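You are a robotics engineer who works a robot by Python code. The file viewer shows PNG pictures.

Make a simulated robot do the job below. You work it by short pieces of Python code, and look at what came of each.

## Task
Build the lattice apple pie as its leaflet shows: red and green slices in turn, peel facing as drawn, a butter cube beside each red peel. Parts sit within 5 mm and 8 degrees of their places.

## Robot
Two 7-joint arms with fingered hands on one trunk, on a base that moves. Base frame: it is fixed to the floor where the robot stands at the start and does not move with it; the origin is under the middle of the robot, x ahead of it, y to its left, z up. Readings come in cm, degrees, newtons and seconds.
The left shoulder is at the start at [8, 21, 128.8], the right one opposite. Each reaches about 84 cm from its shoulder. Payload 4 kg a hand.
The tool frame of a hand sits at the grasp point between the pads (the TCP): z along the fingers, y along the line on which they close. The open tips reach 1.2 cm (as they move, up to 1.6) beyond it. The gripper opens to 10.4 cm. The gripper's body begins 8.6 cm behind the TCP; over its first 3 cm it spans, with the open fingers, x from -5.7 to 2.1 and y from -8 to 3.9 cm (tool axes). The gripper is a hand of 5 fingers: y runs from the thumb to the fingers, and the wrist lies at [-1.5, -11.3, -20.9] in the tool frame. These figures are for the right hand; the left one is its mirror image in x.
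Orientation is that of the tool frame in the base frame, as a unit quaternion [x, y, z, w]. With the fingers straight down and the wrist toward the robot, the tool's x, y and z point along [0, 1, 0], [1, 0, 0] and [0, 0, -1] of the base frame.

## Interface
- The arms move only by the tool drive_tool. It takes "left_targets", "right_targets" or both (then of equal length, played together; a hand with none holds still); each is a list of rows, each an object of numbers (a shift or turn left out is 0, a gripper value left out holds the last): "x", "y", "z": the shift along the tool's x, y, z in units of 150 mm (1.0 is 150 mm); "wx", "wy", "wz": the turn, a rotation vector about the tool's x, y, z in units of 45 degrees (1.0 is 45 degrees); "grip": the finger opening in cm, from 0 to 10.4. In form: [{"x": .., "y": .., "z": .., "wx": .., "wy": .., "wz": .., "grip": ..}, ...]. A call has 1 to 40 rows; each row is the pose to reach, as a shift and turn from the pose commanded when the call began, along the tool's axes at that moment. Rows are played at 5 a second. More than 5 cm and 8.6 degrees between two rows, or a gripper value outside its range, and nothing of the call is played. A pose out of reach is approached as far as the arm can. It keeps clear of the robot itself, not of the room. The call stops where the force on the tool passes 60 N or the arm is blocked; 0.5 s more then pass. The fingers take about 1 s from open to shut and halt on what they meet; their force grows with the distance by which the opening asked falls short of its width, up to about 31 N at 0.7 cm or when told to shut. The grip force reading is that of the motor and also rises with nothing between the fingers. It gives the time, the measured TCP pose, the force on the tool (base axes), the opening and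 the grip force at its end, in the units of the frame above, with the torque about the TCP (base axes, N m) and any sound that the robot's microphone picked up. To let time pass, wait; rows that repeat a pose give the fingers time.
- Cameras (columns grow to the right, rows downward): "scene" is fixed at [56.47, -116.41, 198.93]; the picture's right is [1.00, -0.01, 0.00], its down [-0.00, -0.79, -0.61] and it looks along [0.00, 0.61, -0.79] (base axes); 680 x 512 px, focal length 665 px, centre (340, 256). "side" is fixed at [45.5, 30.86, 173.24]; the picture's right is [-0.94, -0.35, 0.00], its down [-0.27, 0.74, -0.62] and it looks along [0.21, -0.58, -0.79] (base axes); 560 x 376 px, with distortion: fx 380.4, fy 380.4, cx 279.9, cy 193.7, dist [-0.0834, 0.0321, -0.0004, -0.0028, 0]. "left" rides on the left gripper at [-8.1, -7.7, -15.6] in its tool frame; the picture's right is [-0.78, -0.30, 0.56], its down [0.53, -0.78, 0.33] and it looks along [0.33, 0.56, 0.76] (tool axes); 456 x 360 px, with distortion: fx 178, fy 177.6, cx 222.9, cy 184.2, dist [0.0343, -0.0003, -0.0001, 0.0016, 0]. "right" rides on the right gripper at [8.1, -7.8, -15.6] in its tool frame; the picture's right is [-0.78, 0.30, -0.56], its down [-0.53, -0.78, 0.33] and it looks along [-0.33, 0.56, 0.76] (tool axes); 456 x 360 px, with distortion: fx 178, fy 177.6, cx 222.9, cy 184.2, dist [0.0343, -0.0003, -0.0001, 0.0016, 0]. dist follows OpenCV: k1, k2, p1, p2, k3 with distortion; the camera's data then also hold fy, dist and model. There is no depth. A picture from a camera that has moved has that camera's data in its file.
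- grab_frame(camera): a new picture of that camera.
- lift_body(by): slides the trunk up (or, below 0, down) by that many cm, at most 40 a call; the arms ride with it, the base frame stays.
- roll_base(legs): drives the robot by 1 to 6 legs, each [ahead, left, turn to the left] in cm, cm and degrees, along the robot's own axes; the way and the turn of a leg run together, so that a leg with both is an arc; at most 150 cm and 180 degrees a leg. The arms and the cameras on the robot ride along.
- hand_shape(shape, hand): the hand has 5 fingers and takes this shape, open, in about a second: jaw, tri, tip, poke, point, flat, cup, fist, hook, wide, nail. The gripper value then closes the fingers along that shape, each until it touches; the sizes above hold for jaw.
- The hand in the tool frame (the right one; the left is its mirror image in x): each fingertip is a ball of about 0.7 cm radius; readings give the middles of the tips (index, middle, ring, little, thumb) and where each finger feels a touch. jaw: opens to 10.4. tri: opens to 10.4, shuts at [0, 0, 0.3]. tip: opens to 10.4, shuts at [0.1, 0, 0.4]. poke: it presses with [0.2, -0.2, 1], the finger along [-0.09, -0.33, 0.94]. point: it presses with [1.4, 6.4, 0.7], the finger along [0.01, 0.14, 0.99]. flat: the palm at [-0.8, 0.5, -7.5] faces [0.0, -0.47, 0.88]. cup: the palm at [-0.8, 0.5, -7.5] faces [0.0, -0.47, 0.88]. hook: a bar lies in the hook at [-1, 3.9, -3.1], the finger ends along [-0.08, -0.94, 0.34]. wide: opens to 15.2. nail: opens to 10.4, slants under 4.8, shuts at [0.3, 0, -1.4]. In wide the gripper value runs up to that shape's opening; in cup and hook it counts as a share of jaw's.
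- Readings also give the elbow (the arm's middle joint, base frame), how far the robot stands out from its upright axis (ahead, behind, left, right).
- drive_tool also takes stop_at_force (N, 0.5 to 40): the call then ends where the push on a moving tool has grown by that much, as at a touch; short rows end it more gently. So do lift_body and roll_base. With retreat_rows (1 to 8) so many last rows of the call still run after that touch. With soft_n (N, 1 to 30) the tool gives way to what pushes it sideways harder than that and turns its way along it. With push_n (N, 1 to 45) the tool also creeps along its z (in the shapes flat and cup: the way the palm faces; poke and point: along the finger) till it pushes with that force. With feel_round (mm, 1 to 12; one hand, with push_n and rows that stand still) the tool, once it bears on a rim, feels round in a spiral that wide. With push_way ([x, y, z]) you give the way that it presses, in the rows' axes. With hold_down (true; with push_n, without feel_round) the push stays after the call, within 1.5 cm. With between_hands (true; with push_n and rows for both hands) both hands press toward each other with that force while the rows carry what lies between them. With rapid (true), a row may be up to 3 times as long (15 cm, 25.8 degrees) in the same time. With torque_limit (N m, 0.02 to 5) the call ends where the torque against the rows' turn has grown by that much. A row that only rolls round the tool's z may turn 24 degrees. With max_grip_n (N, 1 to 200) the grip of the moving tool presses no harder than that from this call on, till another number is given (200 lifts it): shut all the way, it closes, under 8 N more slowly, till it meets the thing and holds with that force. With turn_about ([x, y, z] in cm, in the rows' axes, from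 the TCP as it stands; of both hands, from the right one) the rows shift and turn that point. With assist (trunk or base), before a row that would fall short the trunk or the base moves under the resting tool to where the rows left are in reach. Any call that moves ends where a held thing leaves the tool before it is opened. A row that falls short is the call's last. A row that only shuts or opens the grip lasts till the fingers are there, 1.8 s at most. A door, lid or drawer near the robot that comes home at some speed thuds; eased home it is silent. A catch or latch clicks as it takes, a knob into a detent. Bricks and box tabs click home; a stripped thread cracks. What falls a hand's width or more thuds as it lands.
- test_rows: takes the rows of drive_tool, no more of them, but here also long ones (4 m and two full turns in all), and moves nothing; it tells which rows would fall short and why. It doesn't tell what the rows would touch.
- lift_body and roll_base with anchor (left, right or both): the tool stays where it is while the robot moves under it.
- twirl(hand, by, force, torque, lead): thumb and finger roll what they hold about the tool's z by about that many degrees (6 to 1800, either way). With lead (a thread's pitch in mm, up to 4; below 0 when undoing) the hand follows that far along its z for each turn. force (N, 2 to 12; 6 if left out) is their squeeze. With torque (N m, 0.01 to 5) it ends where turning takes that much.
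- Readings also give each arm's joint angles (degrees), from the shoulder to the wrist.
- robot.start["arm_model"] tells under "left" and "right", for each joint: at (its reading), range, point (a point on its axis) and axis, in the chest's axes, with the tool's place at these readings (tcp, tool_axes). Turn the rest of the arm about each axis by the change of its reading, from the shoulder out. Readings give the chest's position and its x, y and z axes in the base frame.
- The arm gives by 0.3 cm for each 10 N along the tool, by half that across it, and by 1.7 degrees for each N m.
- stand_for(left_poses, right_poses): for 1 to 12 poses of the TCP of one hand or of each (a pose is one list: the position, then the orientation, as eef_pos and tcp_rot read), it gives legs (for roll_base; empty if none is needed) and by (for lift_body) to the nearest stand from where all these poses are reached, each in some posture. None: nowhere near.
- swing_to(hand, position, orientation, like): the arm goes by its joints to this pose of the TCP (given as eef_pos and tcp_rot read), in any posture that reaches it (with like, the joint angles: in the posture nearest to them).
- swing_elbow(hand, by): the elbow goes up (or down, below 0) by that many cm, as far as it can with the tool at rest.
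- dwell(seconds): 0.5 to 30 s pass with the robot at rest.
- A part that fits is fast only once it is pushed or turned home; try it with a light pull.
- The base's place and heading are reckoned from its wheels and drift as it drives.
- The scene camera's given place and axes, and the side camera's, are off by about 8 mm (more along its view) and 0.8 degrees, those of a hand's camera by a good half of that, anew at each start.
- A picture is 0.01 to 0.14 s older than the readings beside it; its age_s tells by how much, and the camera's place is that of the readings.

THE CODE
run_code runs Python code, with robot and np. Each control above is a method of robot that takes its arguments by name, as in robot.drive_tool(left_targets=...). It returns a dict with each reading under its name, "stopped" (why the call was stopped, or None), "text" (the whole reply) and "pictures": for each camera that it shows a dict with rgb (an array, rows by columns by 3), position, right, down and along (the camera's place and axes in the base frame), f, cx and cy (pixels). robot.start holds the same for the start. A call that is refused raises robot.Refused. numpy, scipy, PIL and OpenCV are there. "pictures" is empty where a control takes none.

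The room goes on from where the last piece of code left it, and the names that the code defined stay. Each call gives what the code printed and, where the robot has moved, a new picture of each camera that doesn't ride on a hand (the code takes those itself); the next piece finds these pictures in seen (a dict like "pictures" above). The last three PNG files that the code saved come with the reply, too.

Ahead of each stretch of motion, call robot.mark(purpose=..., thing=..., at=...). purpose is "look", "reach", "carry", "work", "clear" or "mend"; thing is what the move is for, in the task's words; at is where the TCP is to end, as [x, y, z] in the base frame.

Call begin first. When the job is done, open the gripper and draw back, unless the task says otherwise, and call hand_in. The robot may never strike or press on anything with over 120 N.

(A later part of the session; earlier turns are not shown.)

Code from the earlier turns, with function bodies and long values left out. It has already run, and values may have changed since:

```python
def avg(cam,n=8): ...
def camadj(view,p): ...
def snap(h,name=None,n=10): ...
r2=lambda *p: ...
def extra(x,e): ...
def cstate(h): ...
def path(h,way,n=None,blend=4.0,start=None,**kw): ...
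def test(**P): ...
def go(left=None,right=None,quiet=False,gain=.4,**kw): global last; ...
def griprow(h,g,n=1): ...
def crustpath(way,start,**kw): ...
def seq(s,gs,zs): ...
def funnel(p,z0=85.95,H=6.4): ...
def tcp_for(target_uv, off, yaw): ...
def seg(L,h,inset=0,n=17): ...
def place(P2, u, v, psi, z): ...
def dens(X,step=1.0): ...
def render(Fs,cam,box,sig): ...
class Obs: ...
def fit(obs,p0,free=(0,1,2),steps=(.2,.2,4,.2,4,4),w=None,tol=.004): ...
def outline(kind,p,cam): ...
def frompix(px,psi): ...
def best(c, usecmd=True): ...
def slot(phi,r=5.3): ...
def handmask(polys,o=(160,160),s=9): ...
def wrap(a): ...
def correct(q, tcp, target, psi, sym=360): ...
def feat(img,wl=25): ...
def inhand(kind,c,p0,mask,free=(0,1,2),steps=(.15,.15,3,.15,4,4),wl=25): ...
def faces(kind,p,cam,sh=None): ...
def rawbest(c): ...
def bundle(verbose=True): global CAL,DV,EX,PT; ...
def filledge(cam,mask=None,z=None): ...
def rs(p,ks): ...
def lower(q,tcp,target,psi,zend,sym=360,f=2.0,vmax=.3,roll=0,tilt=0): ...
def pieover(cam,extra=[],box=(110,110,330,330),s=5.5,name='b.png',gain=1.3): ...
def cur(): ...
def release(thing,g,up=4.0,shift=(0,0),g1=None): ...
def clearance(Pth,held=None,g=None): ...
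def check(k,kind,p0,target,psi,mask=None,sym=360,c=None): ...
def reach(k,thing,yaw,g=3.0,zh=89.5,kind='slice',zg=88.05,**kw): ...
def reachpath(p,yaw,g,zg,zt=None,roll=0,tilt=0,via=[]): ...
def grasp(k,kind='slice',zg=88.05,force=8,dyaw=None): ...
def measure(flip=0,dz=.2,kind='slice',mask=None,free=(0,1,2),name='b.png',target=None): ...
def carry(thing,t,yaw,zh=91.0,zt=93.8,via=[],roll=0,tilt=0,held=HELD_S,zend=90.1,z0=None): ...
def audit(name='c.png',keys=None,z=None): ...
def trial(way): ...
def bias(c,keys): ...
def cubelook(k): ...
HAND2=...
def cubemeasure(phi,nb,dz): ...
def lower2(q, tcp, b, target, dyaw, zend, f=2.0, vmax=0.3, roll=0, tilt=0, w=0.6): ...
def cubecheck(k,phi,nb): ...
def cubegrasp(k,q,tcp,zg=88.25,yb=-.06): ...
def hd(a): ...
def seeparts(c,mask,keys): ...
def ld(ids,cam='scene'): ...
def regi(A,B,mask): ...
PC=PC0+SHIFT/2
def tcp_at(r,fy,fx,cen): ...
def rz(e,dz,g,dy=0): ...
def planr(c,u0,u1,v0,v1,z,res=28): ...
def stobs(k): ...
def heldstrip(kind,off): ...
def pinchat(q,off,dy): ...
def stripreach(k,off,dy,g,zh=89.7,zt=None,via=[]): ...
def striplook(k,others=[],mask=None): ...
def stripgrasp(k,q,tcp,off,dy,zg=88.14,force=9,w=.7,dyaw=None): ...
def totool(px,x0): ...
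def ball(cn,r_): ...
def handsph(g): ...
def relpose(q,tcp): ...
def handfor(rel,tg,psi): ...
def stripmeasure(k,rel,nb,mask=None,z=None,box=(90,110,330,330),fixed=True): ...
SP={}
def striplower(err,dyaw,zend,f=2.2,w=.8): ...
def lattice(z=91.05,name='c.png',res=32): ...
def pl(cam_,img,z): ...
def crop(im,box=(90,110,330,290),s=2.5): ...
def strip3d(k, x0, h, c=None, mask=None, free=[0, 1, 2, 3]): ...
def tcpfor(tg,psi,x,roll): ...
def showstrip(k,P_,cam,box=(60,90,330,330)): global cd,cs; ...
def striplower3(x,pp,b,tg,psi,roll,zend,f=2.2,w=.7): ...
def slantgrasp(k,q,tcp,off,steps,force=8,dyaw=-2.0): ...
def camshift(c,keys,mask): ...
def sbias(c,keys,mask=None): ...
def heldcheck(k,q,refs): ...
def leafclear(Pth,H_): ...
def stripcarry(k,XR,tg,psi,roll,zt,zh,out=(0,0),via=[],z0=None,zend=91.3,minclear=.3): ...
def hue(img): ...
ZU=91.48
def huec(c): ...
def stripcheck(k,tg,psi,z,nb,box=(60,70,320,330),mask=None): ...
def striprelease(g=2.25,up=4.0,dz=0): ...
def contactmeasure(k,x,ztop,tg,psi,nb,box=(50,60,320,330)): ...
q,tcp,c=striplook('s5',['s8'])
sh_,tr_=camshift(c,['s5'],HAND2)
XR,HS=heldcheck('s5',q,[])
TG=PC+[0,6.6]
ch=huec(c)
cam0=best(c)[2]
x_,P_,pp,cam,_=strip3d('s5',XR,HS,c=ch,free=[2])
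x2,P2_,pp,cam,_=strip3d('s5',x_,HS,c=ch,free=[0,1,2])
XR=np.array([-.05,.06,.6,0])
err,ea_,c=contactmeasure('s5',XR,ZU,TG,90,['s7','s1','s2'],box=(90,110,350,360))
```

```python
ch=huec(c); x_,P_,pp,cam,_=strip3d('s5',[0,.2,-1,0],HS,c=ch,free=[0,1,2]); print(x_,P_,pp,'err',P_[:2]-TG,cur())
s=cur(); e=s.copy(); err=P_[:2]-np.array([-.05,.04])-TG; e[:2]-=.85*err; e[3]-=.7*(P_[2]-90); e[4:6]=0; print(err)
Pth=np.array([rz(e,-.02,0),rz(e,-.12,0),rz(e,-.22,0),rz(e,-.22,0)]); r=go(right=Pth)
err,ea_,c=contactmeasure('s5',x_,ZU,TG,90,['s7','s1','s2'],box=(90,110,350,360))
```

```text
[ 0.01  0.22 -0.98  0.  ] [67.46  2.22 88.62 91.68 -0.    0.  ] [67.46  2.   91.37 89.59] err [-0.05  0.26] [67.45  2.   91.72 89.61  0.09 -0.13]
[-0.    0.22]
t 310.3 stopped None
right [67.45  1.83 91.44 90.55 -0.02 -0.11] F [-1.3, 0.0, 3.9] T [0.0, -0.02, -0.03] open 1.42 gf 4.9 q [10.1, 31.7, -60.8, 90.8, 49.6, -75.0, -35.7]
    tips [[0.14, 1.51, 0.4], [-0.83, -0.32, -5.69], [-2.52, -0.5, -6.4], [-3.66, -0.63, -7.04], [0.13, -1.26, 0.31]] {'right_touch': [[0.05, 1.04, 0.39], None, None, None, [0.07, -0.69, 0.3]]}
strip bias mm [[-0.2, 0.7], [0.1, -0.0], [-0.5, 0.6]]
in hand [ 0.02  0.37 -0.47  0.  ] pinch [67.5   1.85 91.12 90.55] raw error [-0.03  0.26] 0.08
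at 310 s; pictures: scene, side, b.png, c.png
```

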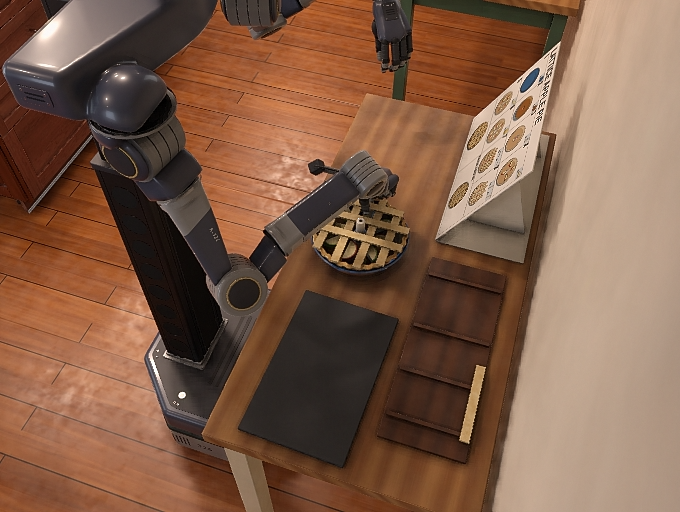

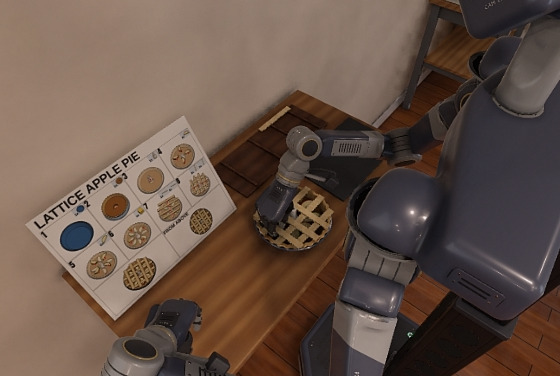

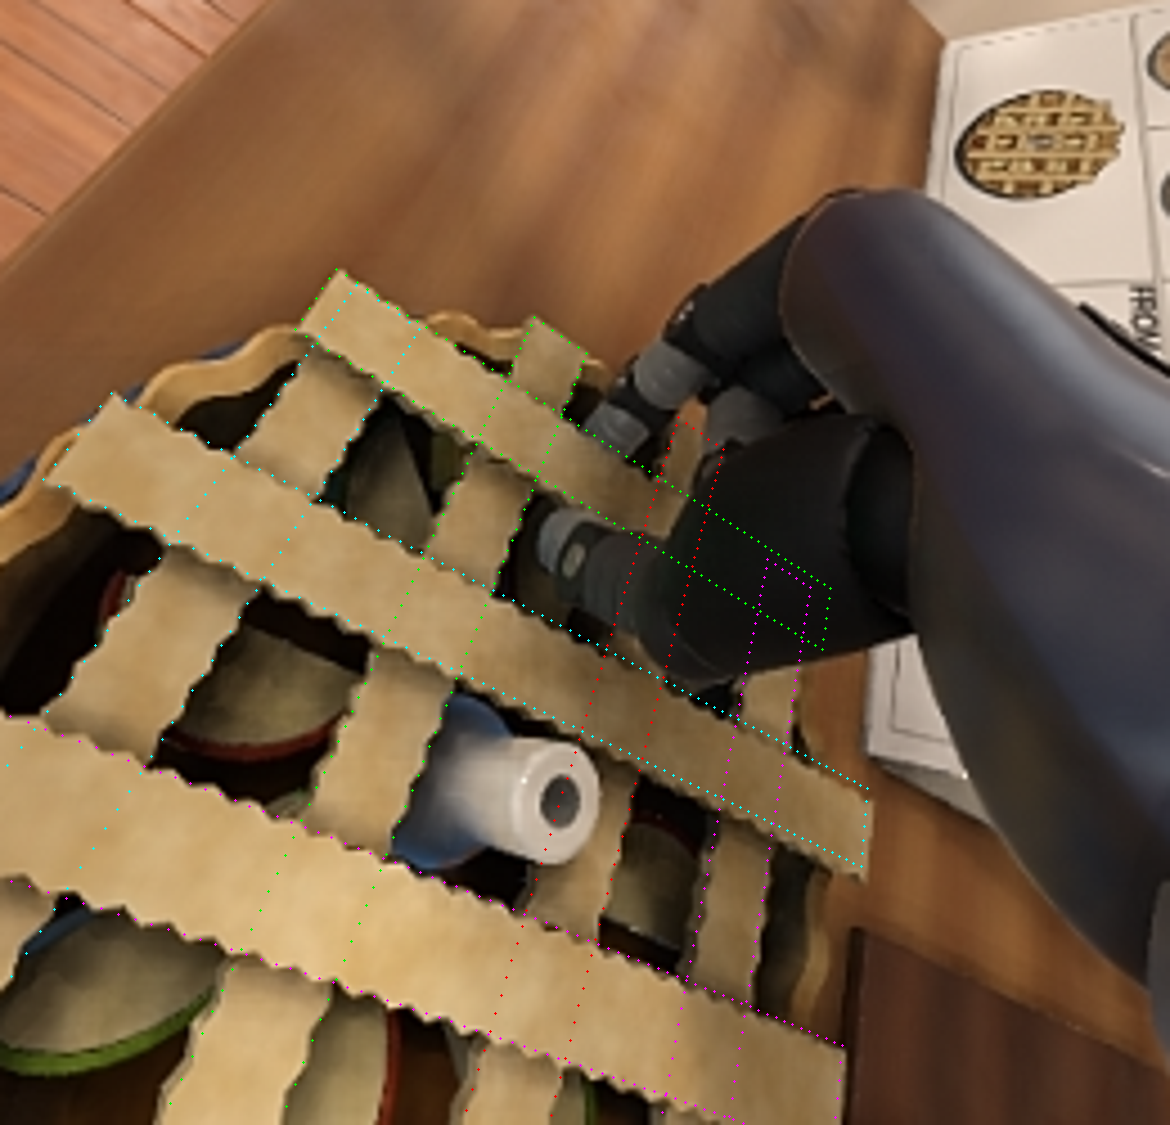

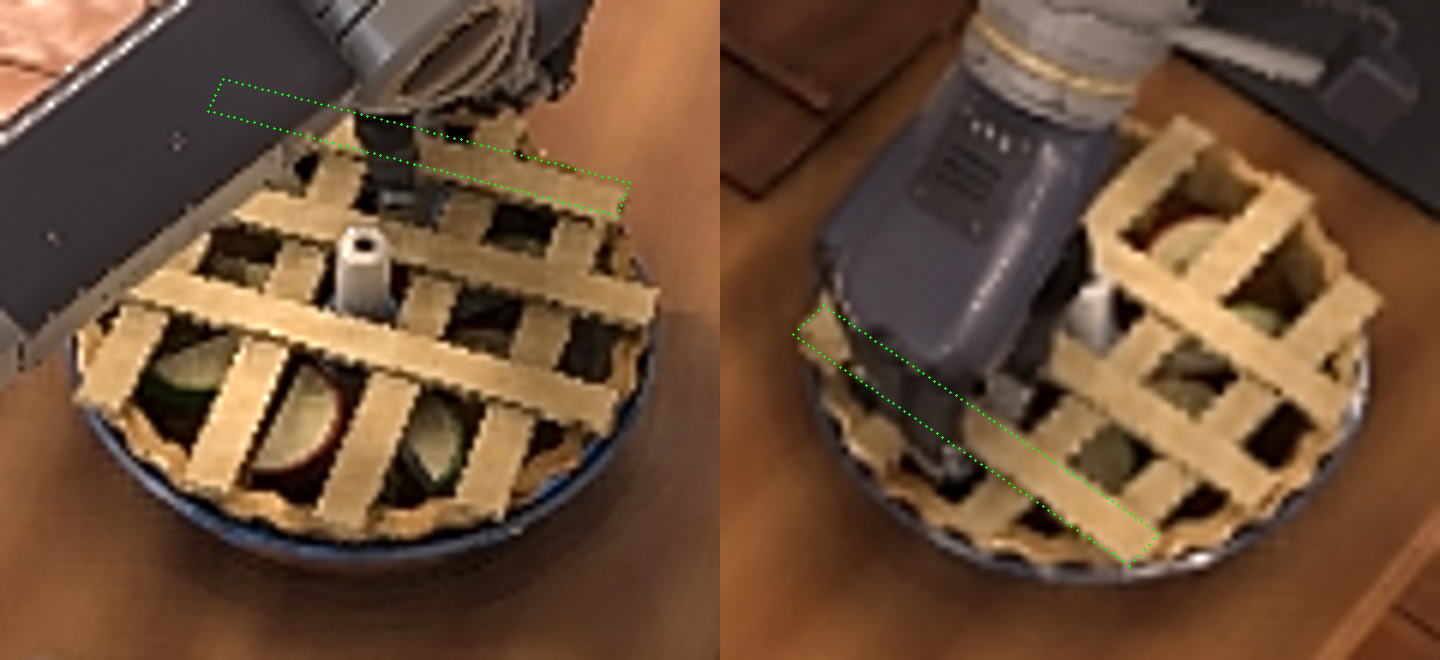

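```python
r=striprelease(up=4.3,dz=.12,g=2.3)
c=stripcheck('s5',TG,90,ZU+.08,['s7','s1','s2'],box=(90,110,350,360))
Sc=avg('scene',8); Sp=avg('side',8); cs=camadj(('scene',Sc,0),CAL); cd=camadj(('side',Sp,0),CAL); lattice(91.6)
```

```text
t 312.0 stopped None
right [67.46  1.81 95.75 90.55  0.08 -0.24] F [-0.3, 0.0, 0.3] T [0.0, 0.0, -0.01] open 2.54 gf 0.1 q [8.3, 36.0, -58.2, 94.8, 51.8, -80.3, -30.7]
    tips [[-0.01, 1.92, 0.4], [-0.91, -0.39, -4.93], [-2.52, -0.69, -5.63], [-3.63, -0.89, -6.26], [-0.03, -1.99, 0.34]] {}
strip bias mm [[-0.4, 0.4], [0.1, 0.4], [-0.9, 0.4]]
s5 raw error mm [0.1 1.3] corrected [0.5 0.9] deg -0.1
at 312 s; pictures: scene, side, b.png, c.png
```

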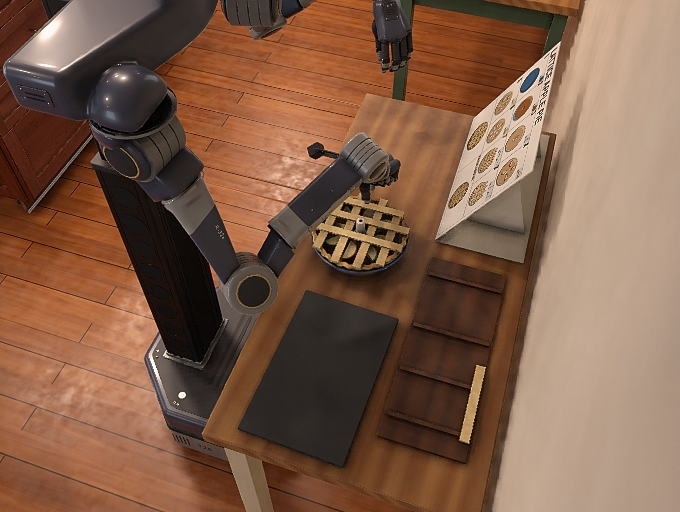

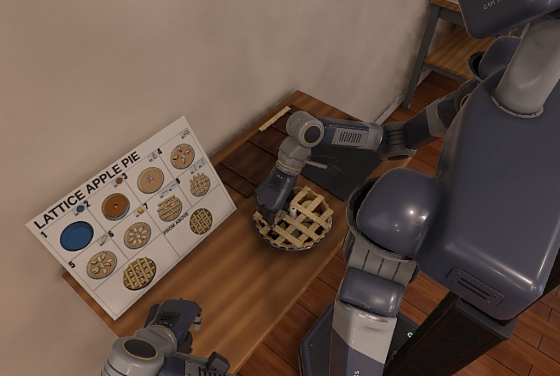

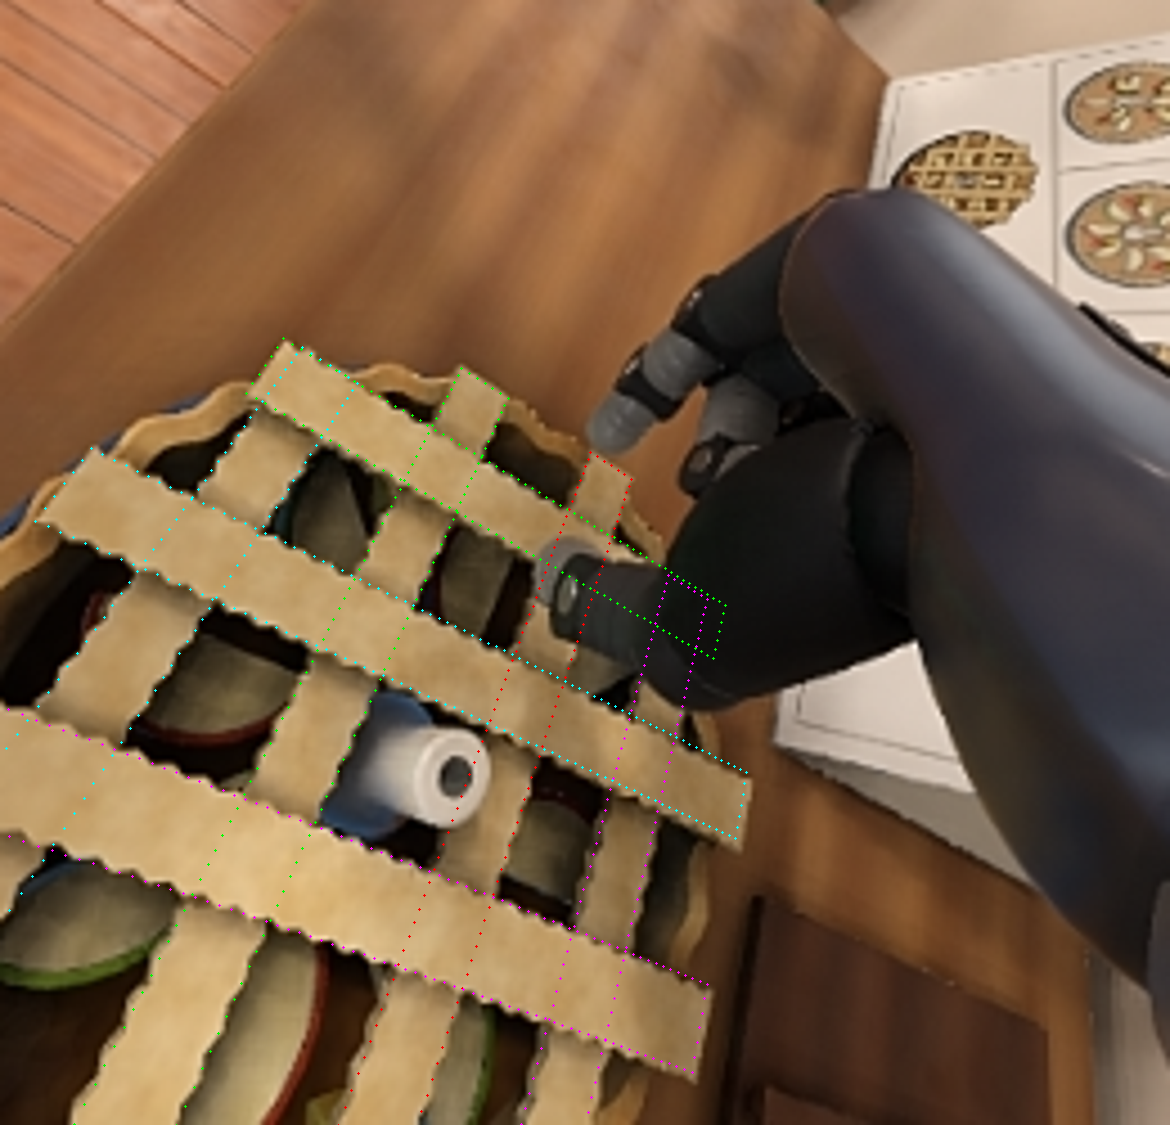

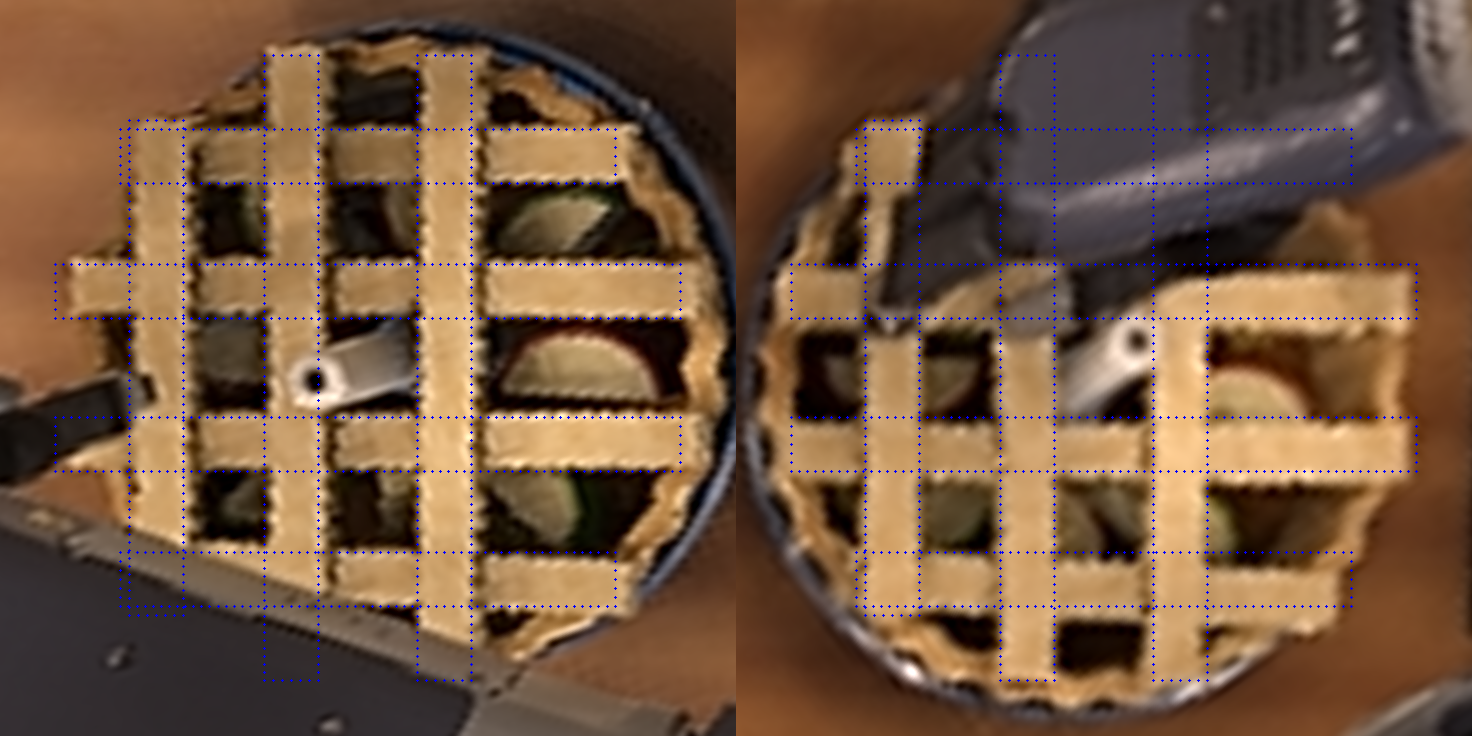

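```python
stripreach('s8',0,.08,2.3,zt=96.0,via=[[75,-7,96.0,68,0,0,2.3]])
q,tcp,c=striplook('s8',[]); sh_,tr_=camshift(c,['s8'],HAND2); print(sh_,tr_)
Sc=avg('scene',8); Sp=avg('side',8); cs=camadj(('scene',Sc,0),CAL); cd=camadj(('side',Sp,0),CAL); lattice(91.6)
```

```text
rows 16 clearance [2.09 4.2 ]
t 315.5 stopped None
right [ 98.42 -34.52  89.58   0.36   0.21   0.29] F [-0.1, -0.5, -0.2] T [0.0, 0.01, 0.01] open 2.58 gf 0.1 q [25.1, 46.8, -36.9, 53.4, 23.9, -56.6, 4.1]
    tips [[-0.01, 1.92, 0.4], [-0.86, -0.39, -4.78], [-2.52, -0.69, -5.63], [-3.69, -0.7, -6.07], [-0.03, -1.99, 0.34]] {}
seen [array([ 98.51, -34.36,   0.47,  87.92]), array([ 98.5 , -34.36,   0.43,  87.92])] known [ 98.55 -34.33   0.36  87.92] tcp [ 98.46 -34.39  89.57   0.32]
[-0.13 -0.06  0.14] [ 98.59 -34.33  89.43]
at 316 s; pictures: scene, side, a.png, c.png
```

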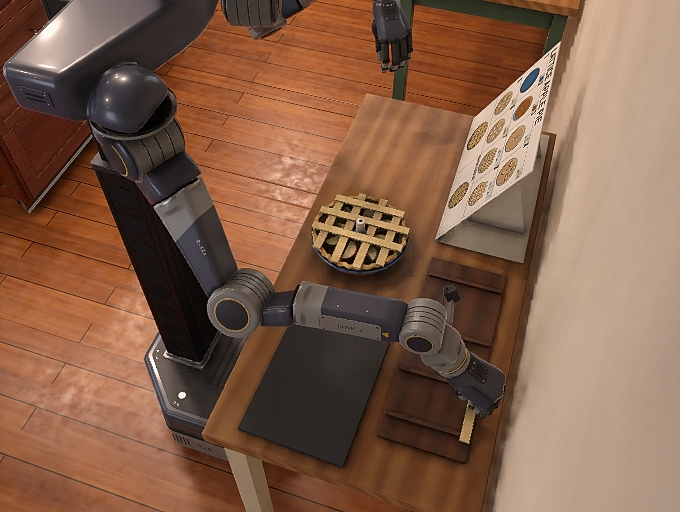

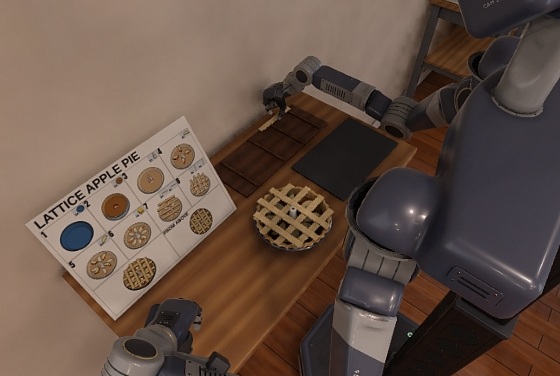

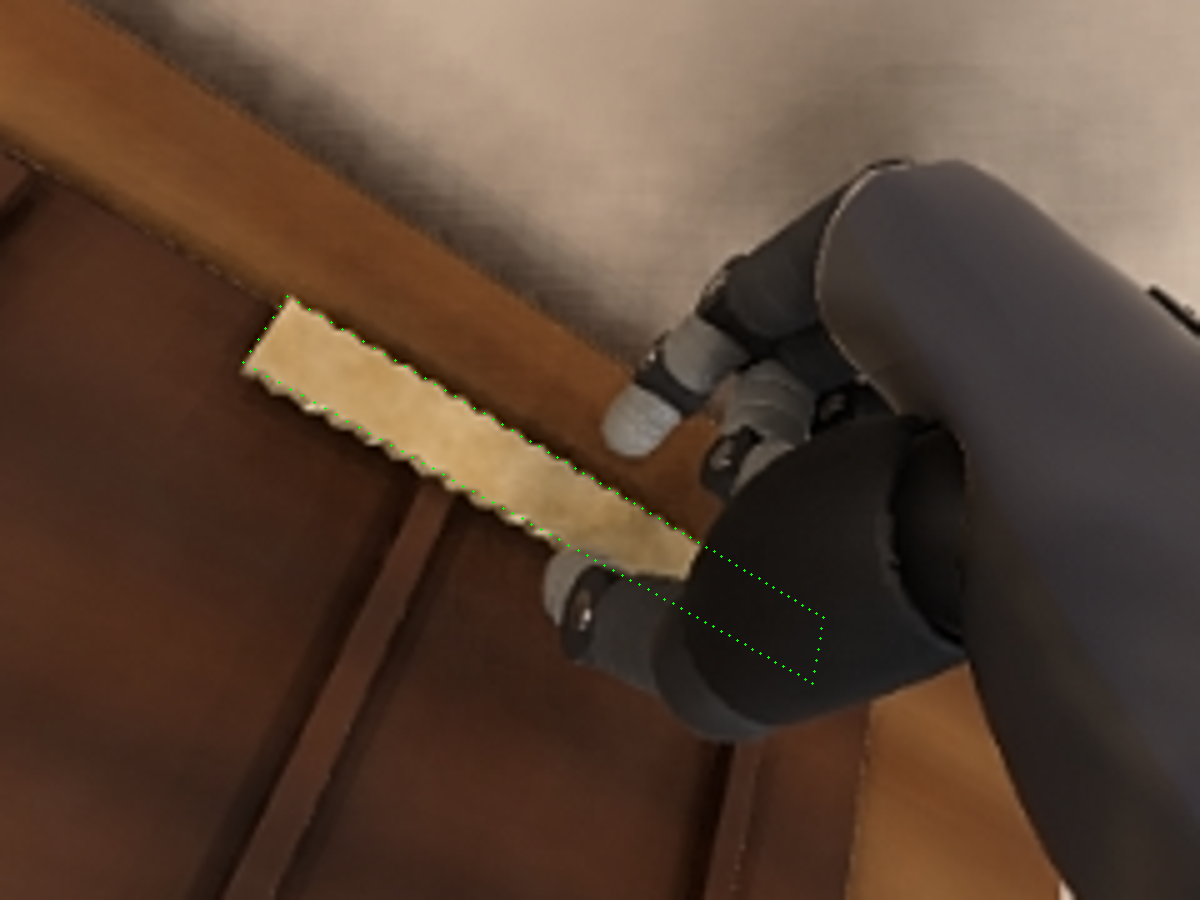

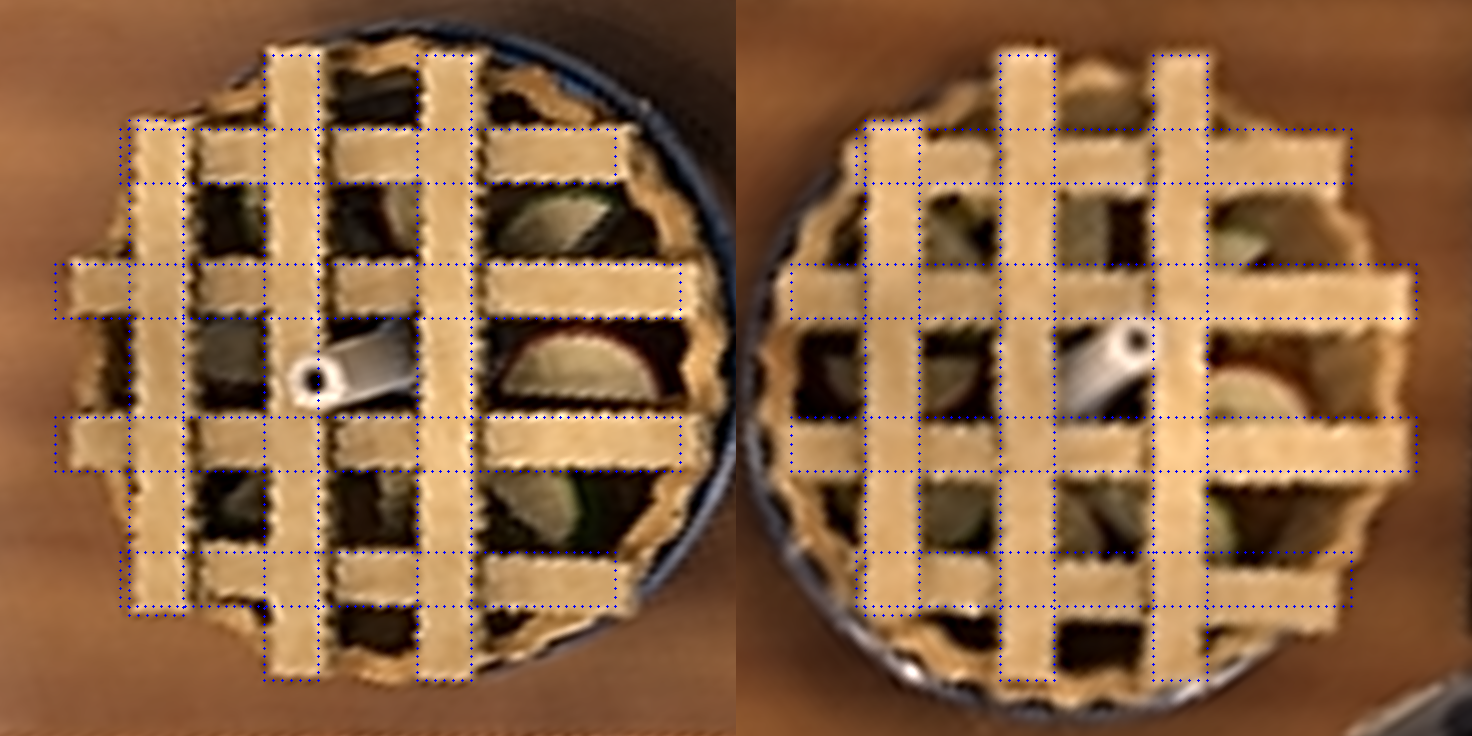

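```python
tcp[2]-=.05
r=stripgrasp('s8',q,tcp,0,.05,force=5,zg=88.1,w=.9)
XR,HS=heldcheck('s8',q,[]); print(XR,HS)
assert .03<HS<.42
TG=PC+[0,-6.6]
r=stripcarry('s8',XR,TG,90,0,94.2,92.4,zend=91.7,z0=93.5)
c=snap('right',n=8); ch=huec(c); cam0=best(c)[2]
x_,P_,pp,cam,_=strip3d('s8',XR,HS,c=ch,free=[2]); print('yaw',x_,P_,pp)
x2,P2_,pp,cam,_=strip3d('s8',x_,HS,c=ch,free=[0,1,2]); print('free',x2,P2_)
showstrip('s8',P2_,cam0,box=(80,60,340,310))
b=sbias(ch,['s7','s1','s4','s2','s5'])
```

```text
move [ 0.    0.03 -1.46  0.11 -0.08 -0.12]
t 317.7 stopped None
right [ 98.44 -34.31  88.19   0.36   0.21   0.29] F [0.1, 0.9, 0.7] T [0.04, 0.01, 0.03] open 1.66 gf 5.2 q [24.5, 46.2, -36.8, 51.4, 23.7, -54.2, 3.8]
    tips [[0.1, 1.25, 0.42], [-0.97, -0.26, -5.26], [-2.51, -0.69, -6.0], [-3.57, -0.79, -6.47], [-0.02, -1.64, 0.21]] {'right_touch': [[0.13, 0.85, 0.39], None, None, None, [-0.03, -0.97, 0.25]]}
[ 98.4  -34.31   1.37  87.92] [ 98.41 -34.28  88.16   0.43] rel [-0.03 -0.01  0.94  0.24]
[-0.03 -0.01  0.94  0.  ] 0.10516377791556974
rows 16 hand clearance [2.1  1.21] strip clearance [2.1 1.1] leaflet 15.2
t 321.3 stopped None
right [ 67.57 -11.03  92.3   89.27   0.3   -0.28] F [-0.6, 0.2, -0.9] T [0.0, -0.02, -0.01] open 1.46 gf 4.8 q [37.2, 19.2, -59.8, 103.3, 49.4, -91.7, -54.5]
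    tips [[0.1, 1.25, 0.42], [-0.81, -0.29, -5.76], [-2.54, -0.53, -6.34], [-3.75, -0.56, -6.95], [0.1, -1.53, 0.3]] {'right_touch': [[0.04, 0.83, 0.45], None, None, None, [0.07, -0.98, 0.3]]}
yaw [-0.03 -0.01 -2.26  0.  ] [ 67.47 -11.1   87.06  91.99  -0.     0.  ] [ 67.44 -11.09  91.88  89.32]
free [ 0.14 -0.01 -2.27  0.  ] [ 67.3  -11.1   87.05  91.99  -0.     0.  ]
strip bias mm [[-0.6, 0.8], [-0.2, 0.2], [-0.1, 1.9], [-2.2, 1.6], [-0.8, 0.9]]
at 321 s; pictures: scene, side, a.png, b.png, c.png
```

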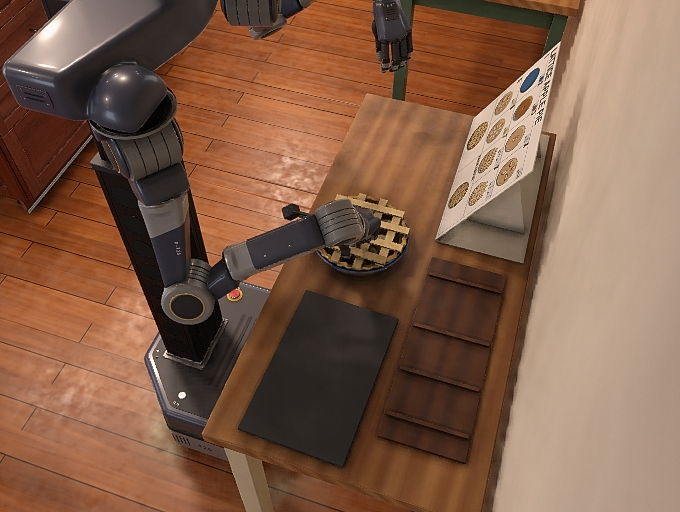

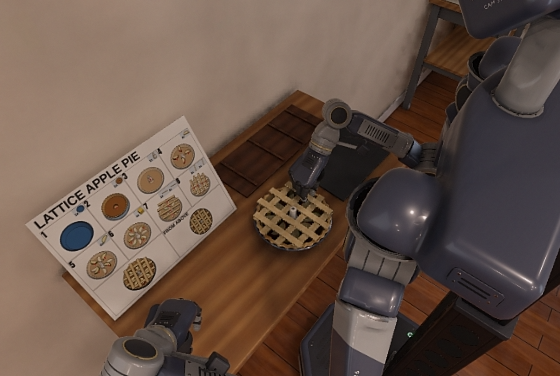

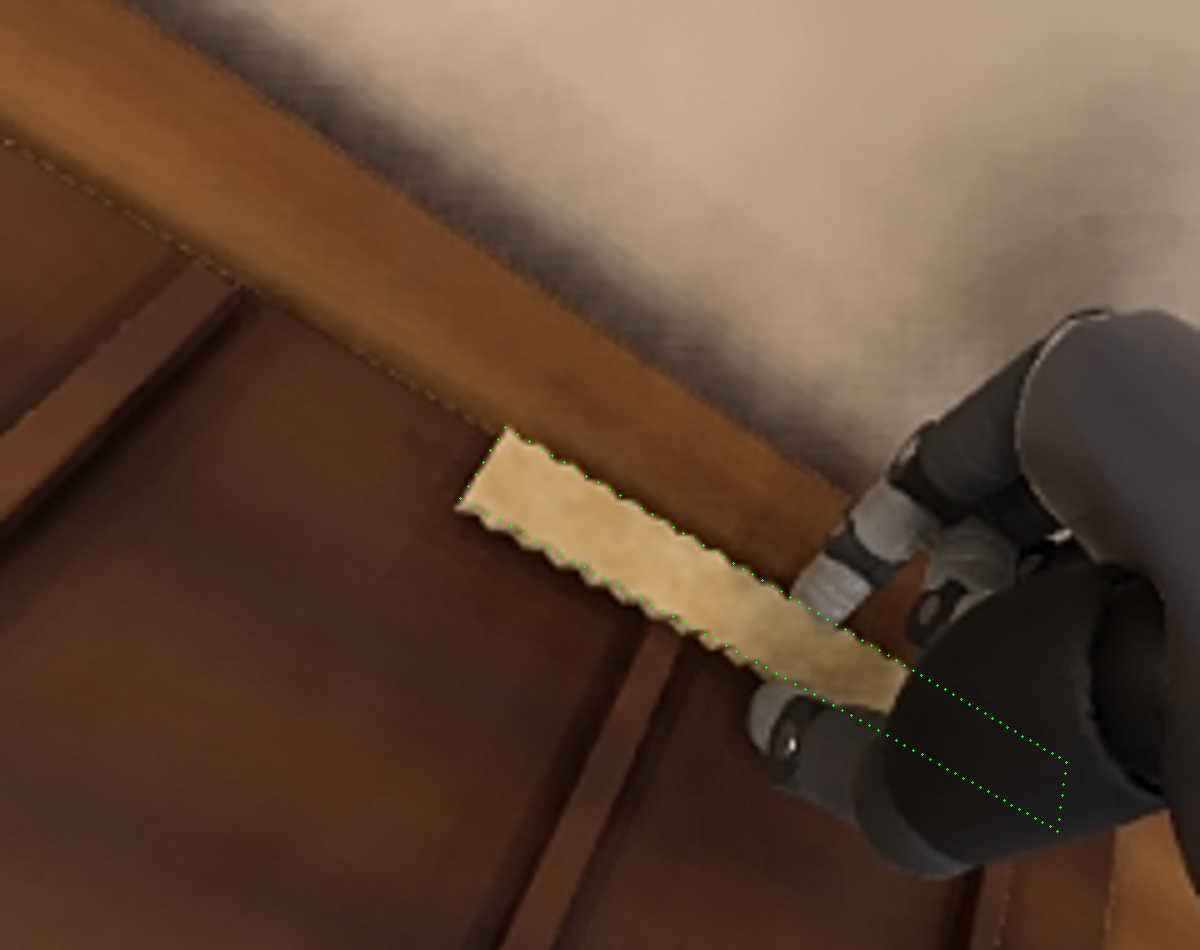

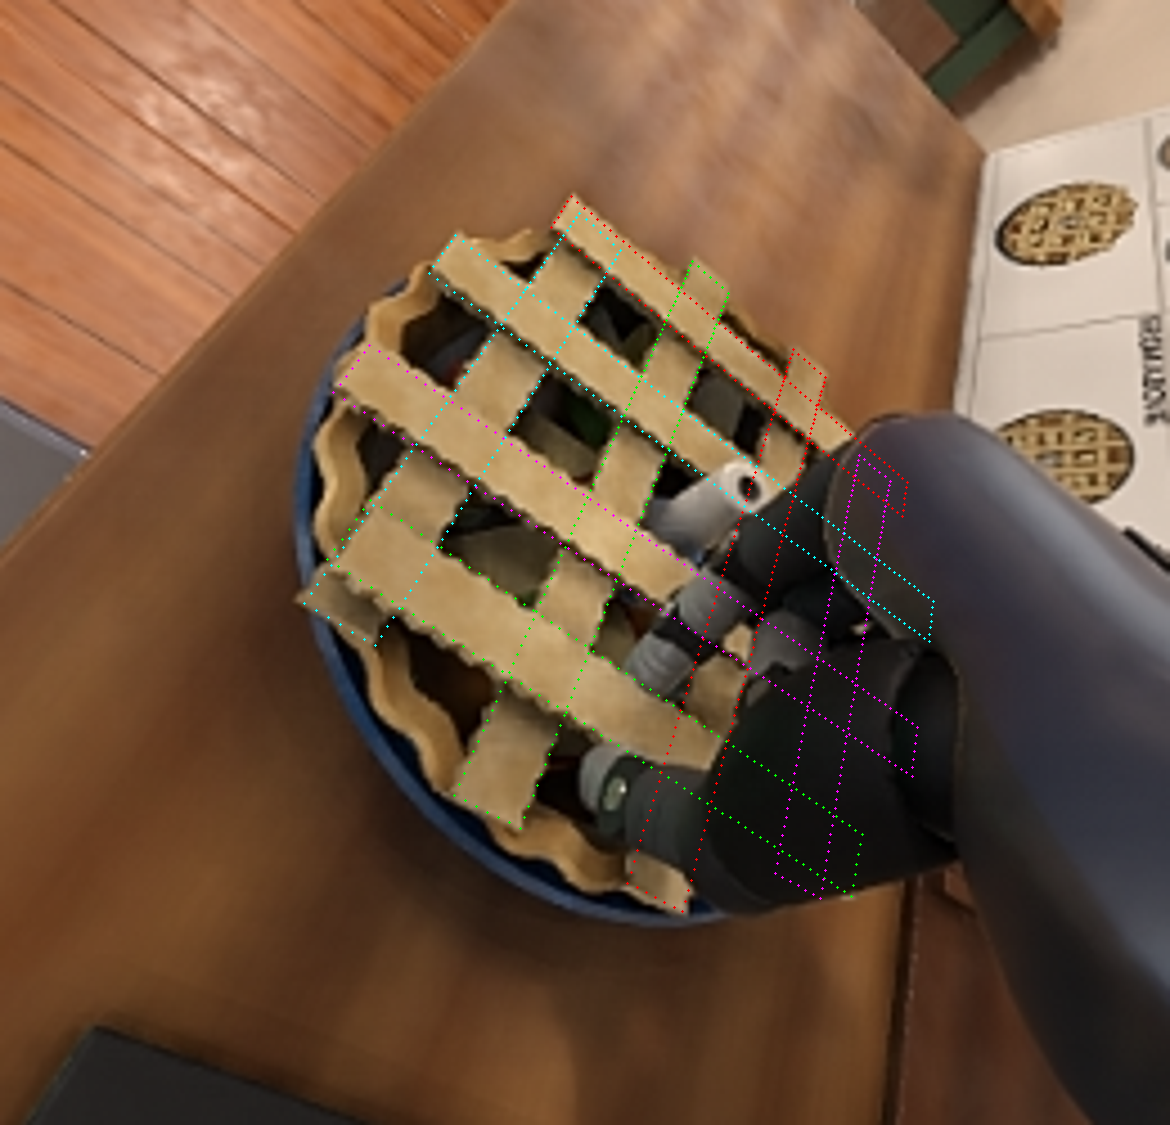

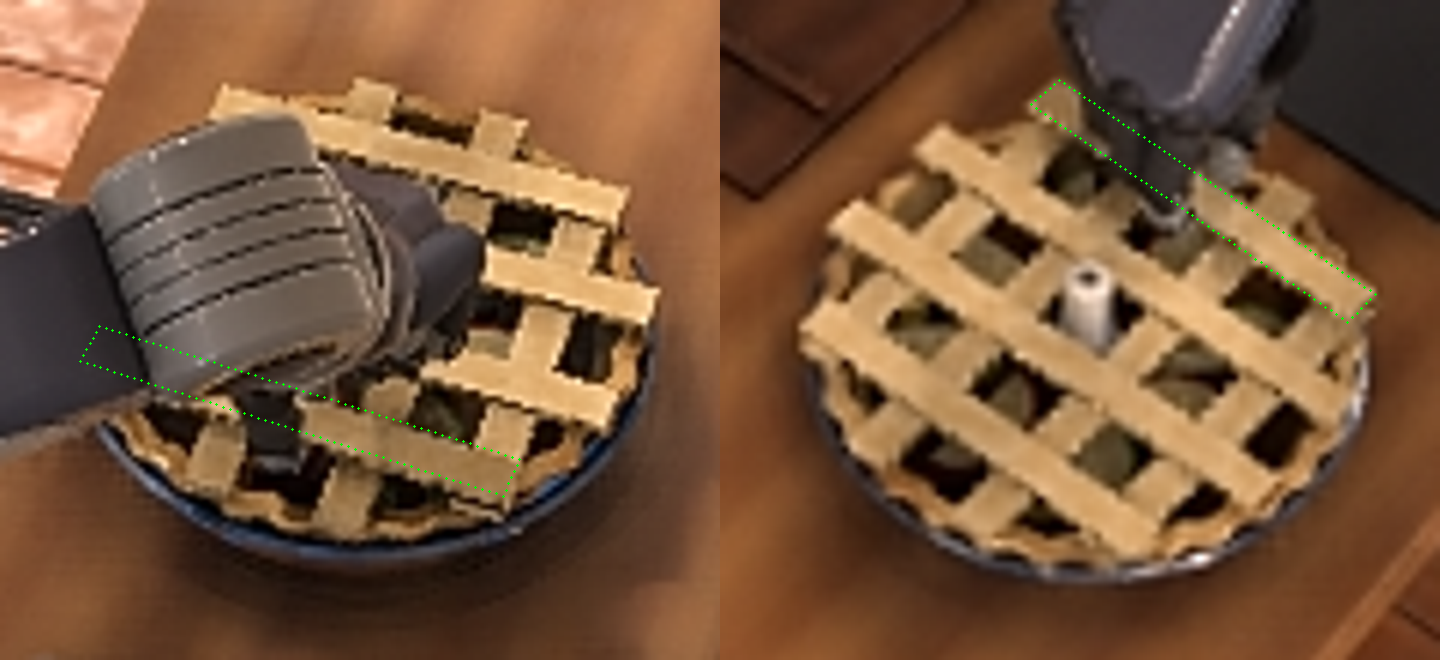

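```python
XR=np.array([.03,-.01,-2.1,0]); s=cur(); b=np.array([-.06,.09])
t,yaw=tcpfor(TG,90,XR,0); t=t-.7*(pp[:2]-b-s[:2]); yaw-=.5*(pp[3]-s[3]); print(s,t,yaw)
Pth=np.array([[*(s[:2]+(t-s[:2])*a),z,s[3]+(yaw-s[3])*a,0,0,0] for a,z in((.6,92.25),(1,92.1),(1,91.9),(1,91.72),(1,91.72))])
r=go(right=Pth,stop_at_force=2.5)
err,ea_,c=contactmeasure('s8',XR,ZU+.08,TG,90,['s7','s1','s2'],box=(80,60,340,310))
```

```text
[ 67.52 -11.15  92.36  89.15   0.12  -0.11] [ 67.55 -11.21] 92.01434806418362
t 322.5 stopped None
right [ 67.45 -11.37  91.78  91.82  -0.13  -0.1 ] F [1.3, -0.5, 2.1] T [-0.01, -0.02, 0.04] open 1.47 gf 4.9 q [37.0, 19.9, -59.7, 101.5, 51.2, -91.9, -57.4]
    tips [[0.1, 1.25, 0.42], [-0.81, -0.29, -5.76], [-2.54, -0.53, -6.34], [-3.75, -0.56, -6.95], [0.1, -1.53, 0.3]] {'right_touch': [[0.04, 0.82, 0.44], None, None, None, [-0.06, -0.95, 0.3]]}
strip bias mm [[-0.5, 0.7], [-0.1, -1.3], [-4.6, 0.6]]
in hand [ 0.08  0.02 -1.7   0.  ] pinch [ 67.44 -11.3   91.39  91.87] raw error [-0.16 -0.03] 0.16
at 323 s; pictures: scene, side, b.png, c.png
```

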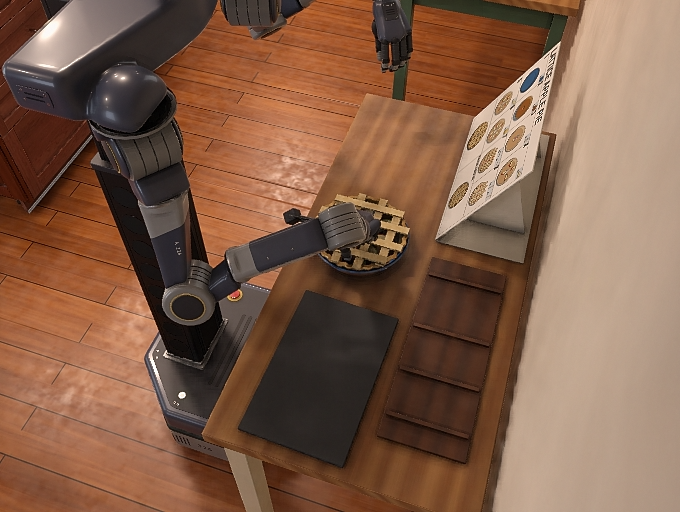

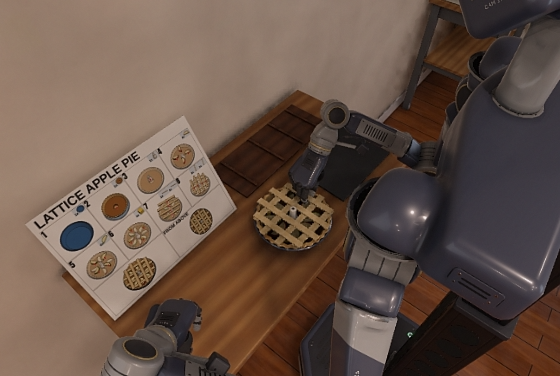

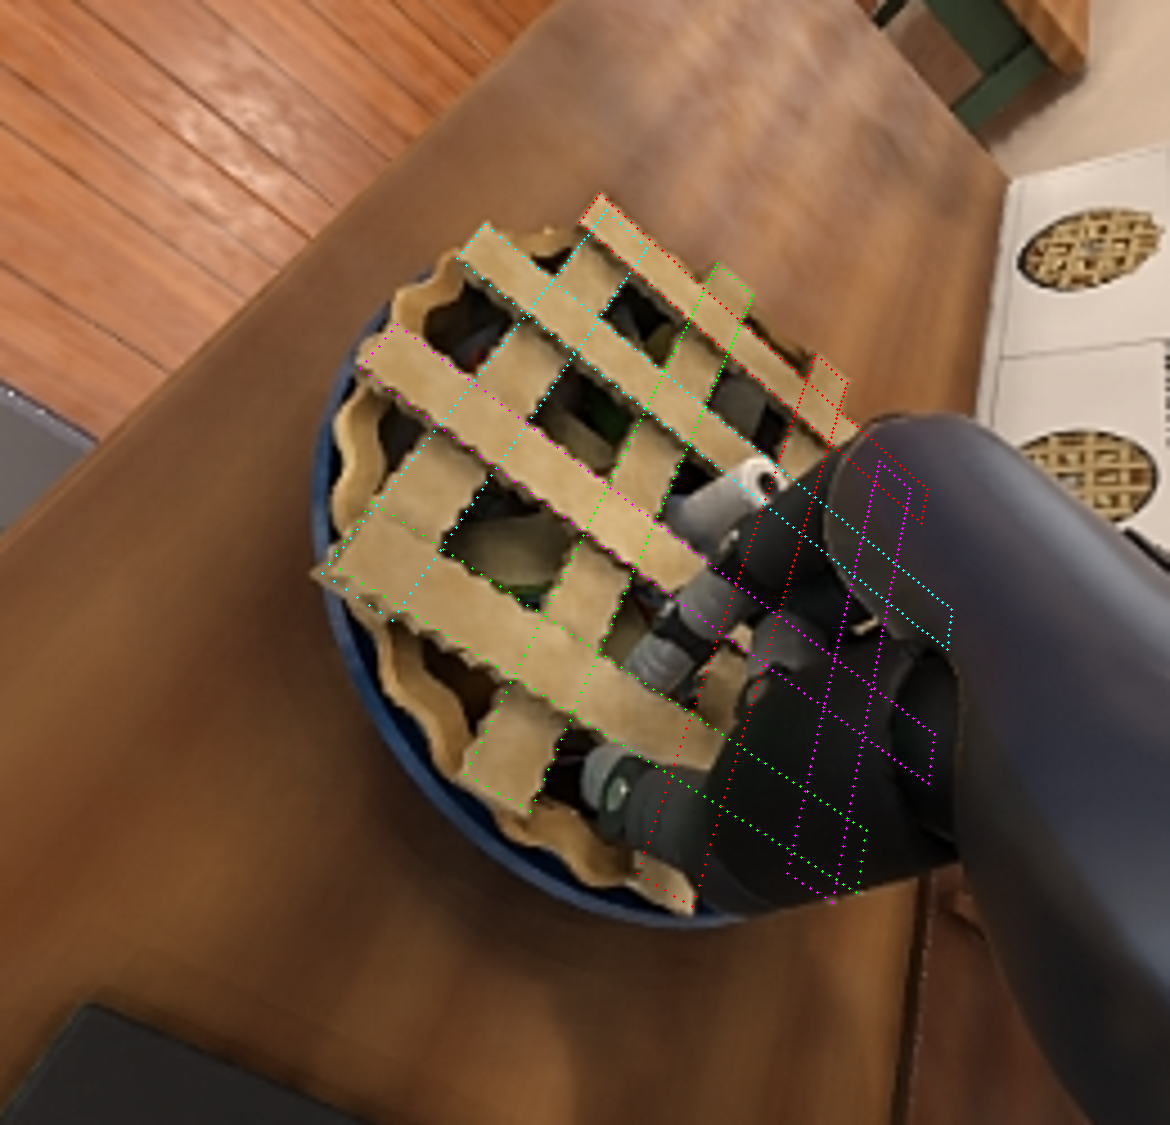

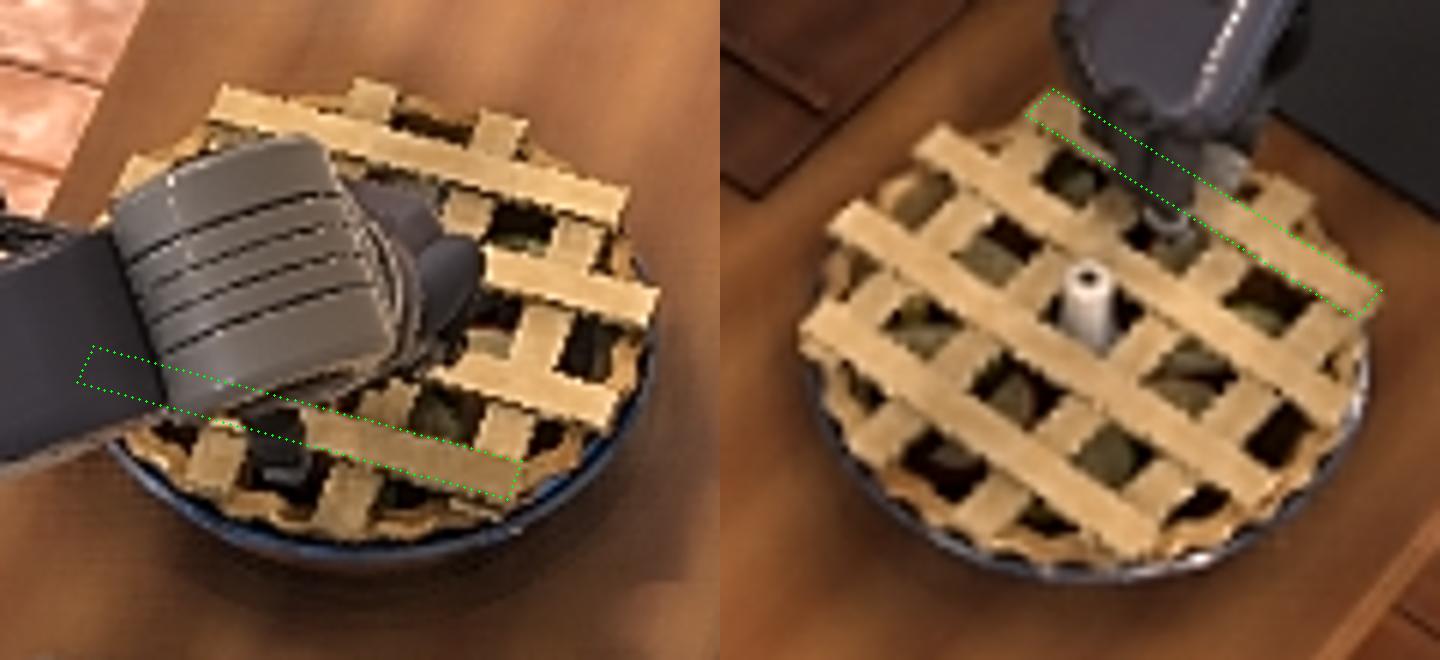

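```python
r=striprelease(up=4.3,dz=.05,g=2.2)
c=stripcheck('s8',TG,90,ZU+.08,['s7','s1','s4'],box=(80,70,340,320))
Sc=avg('scene',8); Sp=avg('side',8); cs=camadj(('scene',Sc,0),CAL); cd=camadj(('side',Sp,0),CAL); lattice(91.6)
```

```text
t 324.7 stopped None
right [ 67.56 -11.27  96.01  91.82  -0.15  -0.21] F [-0.3, 0.1, -0.7] T [0.0, -0.02, 0.03] open 2.27 gf 0.1 q [33.3, 25.5, -56.7, 105.6, 55.5, -95.8, -49.9]
    tips [[0.08, 1.75, 0.38], [-0.91, -0.4, -4.7], [-2.49, -0.7, -5.63], [-3.7, -0.82, -6.23], [0.09, -1.93, 0.2]] {}
strip bias mm [[-0.0, 0.0], [0.5, -0.6], [-0.0, 1.9]]
s8 raw error mm [-2.3  0.5] corrected [-2.3  0.5] deg 1.8
at 325 s; pictures: scene, side, b.png, c.png
```

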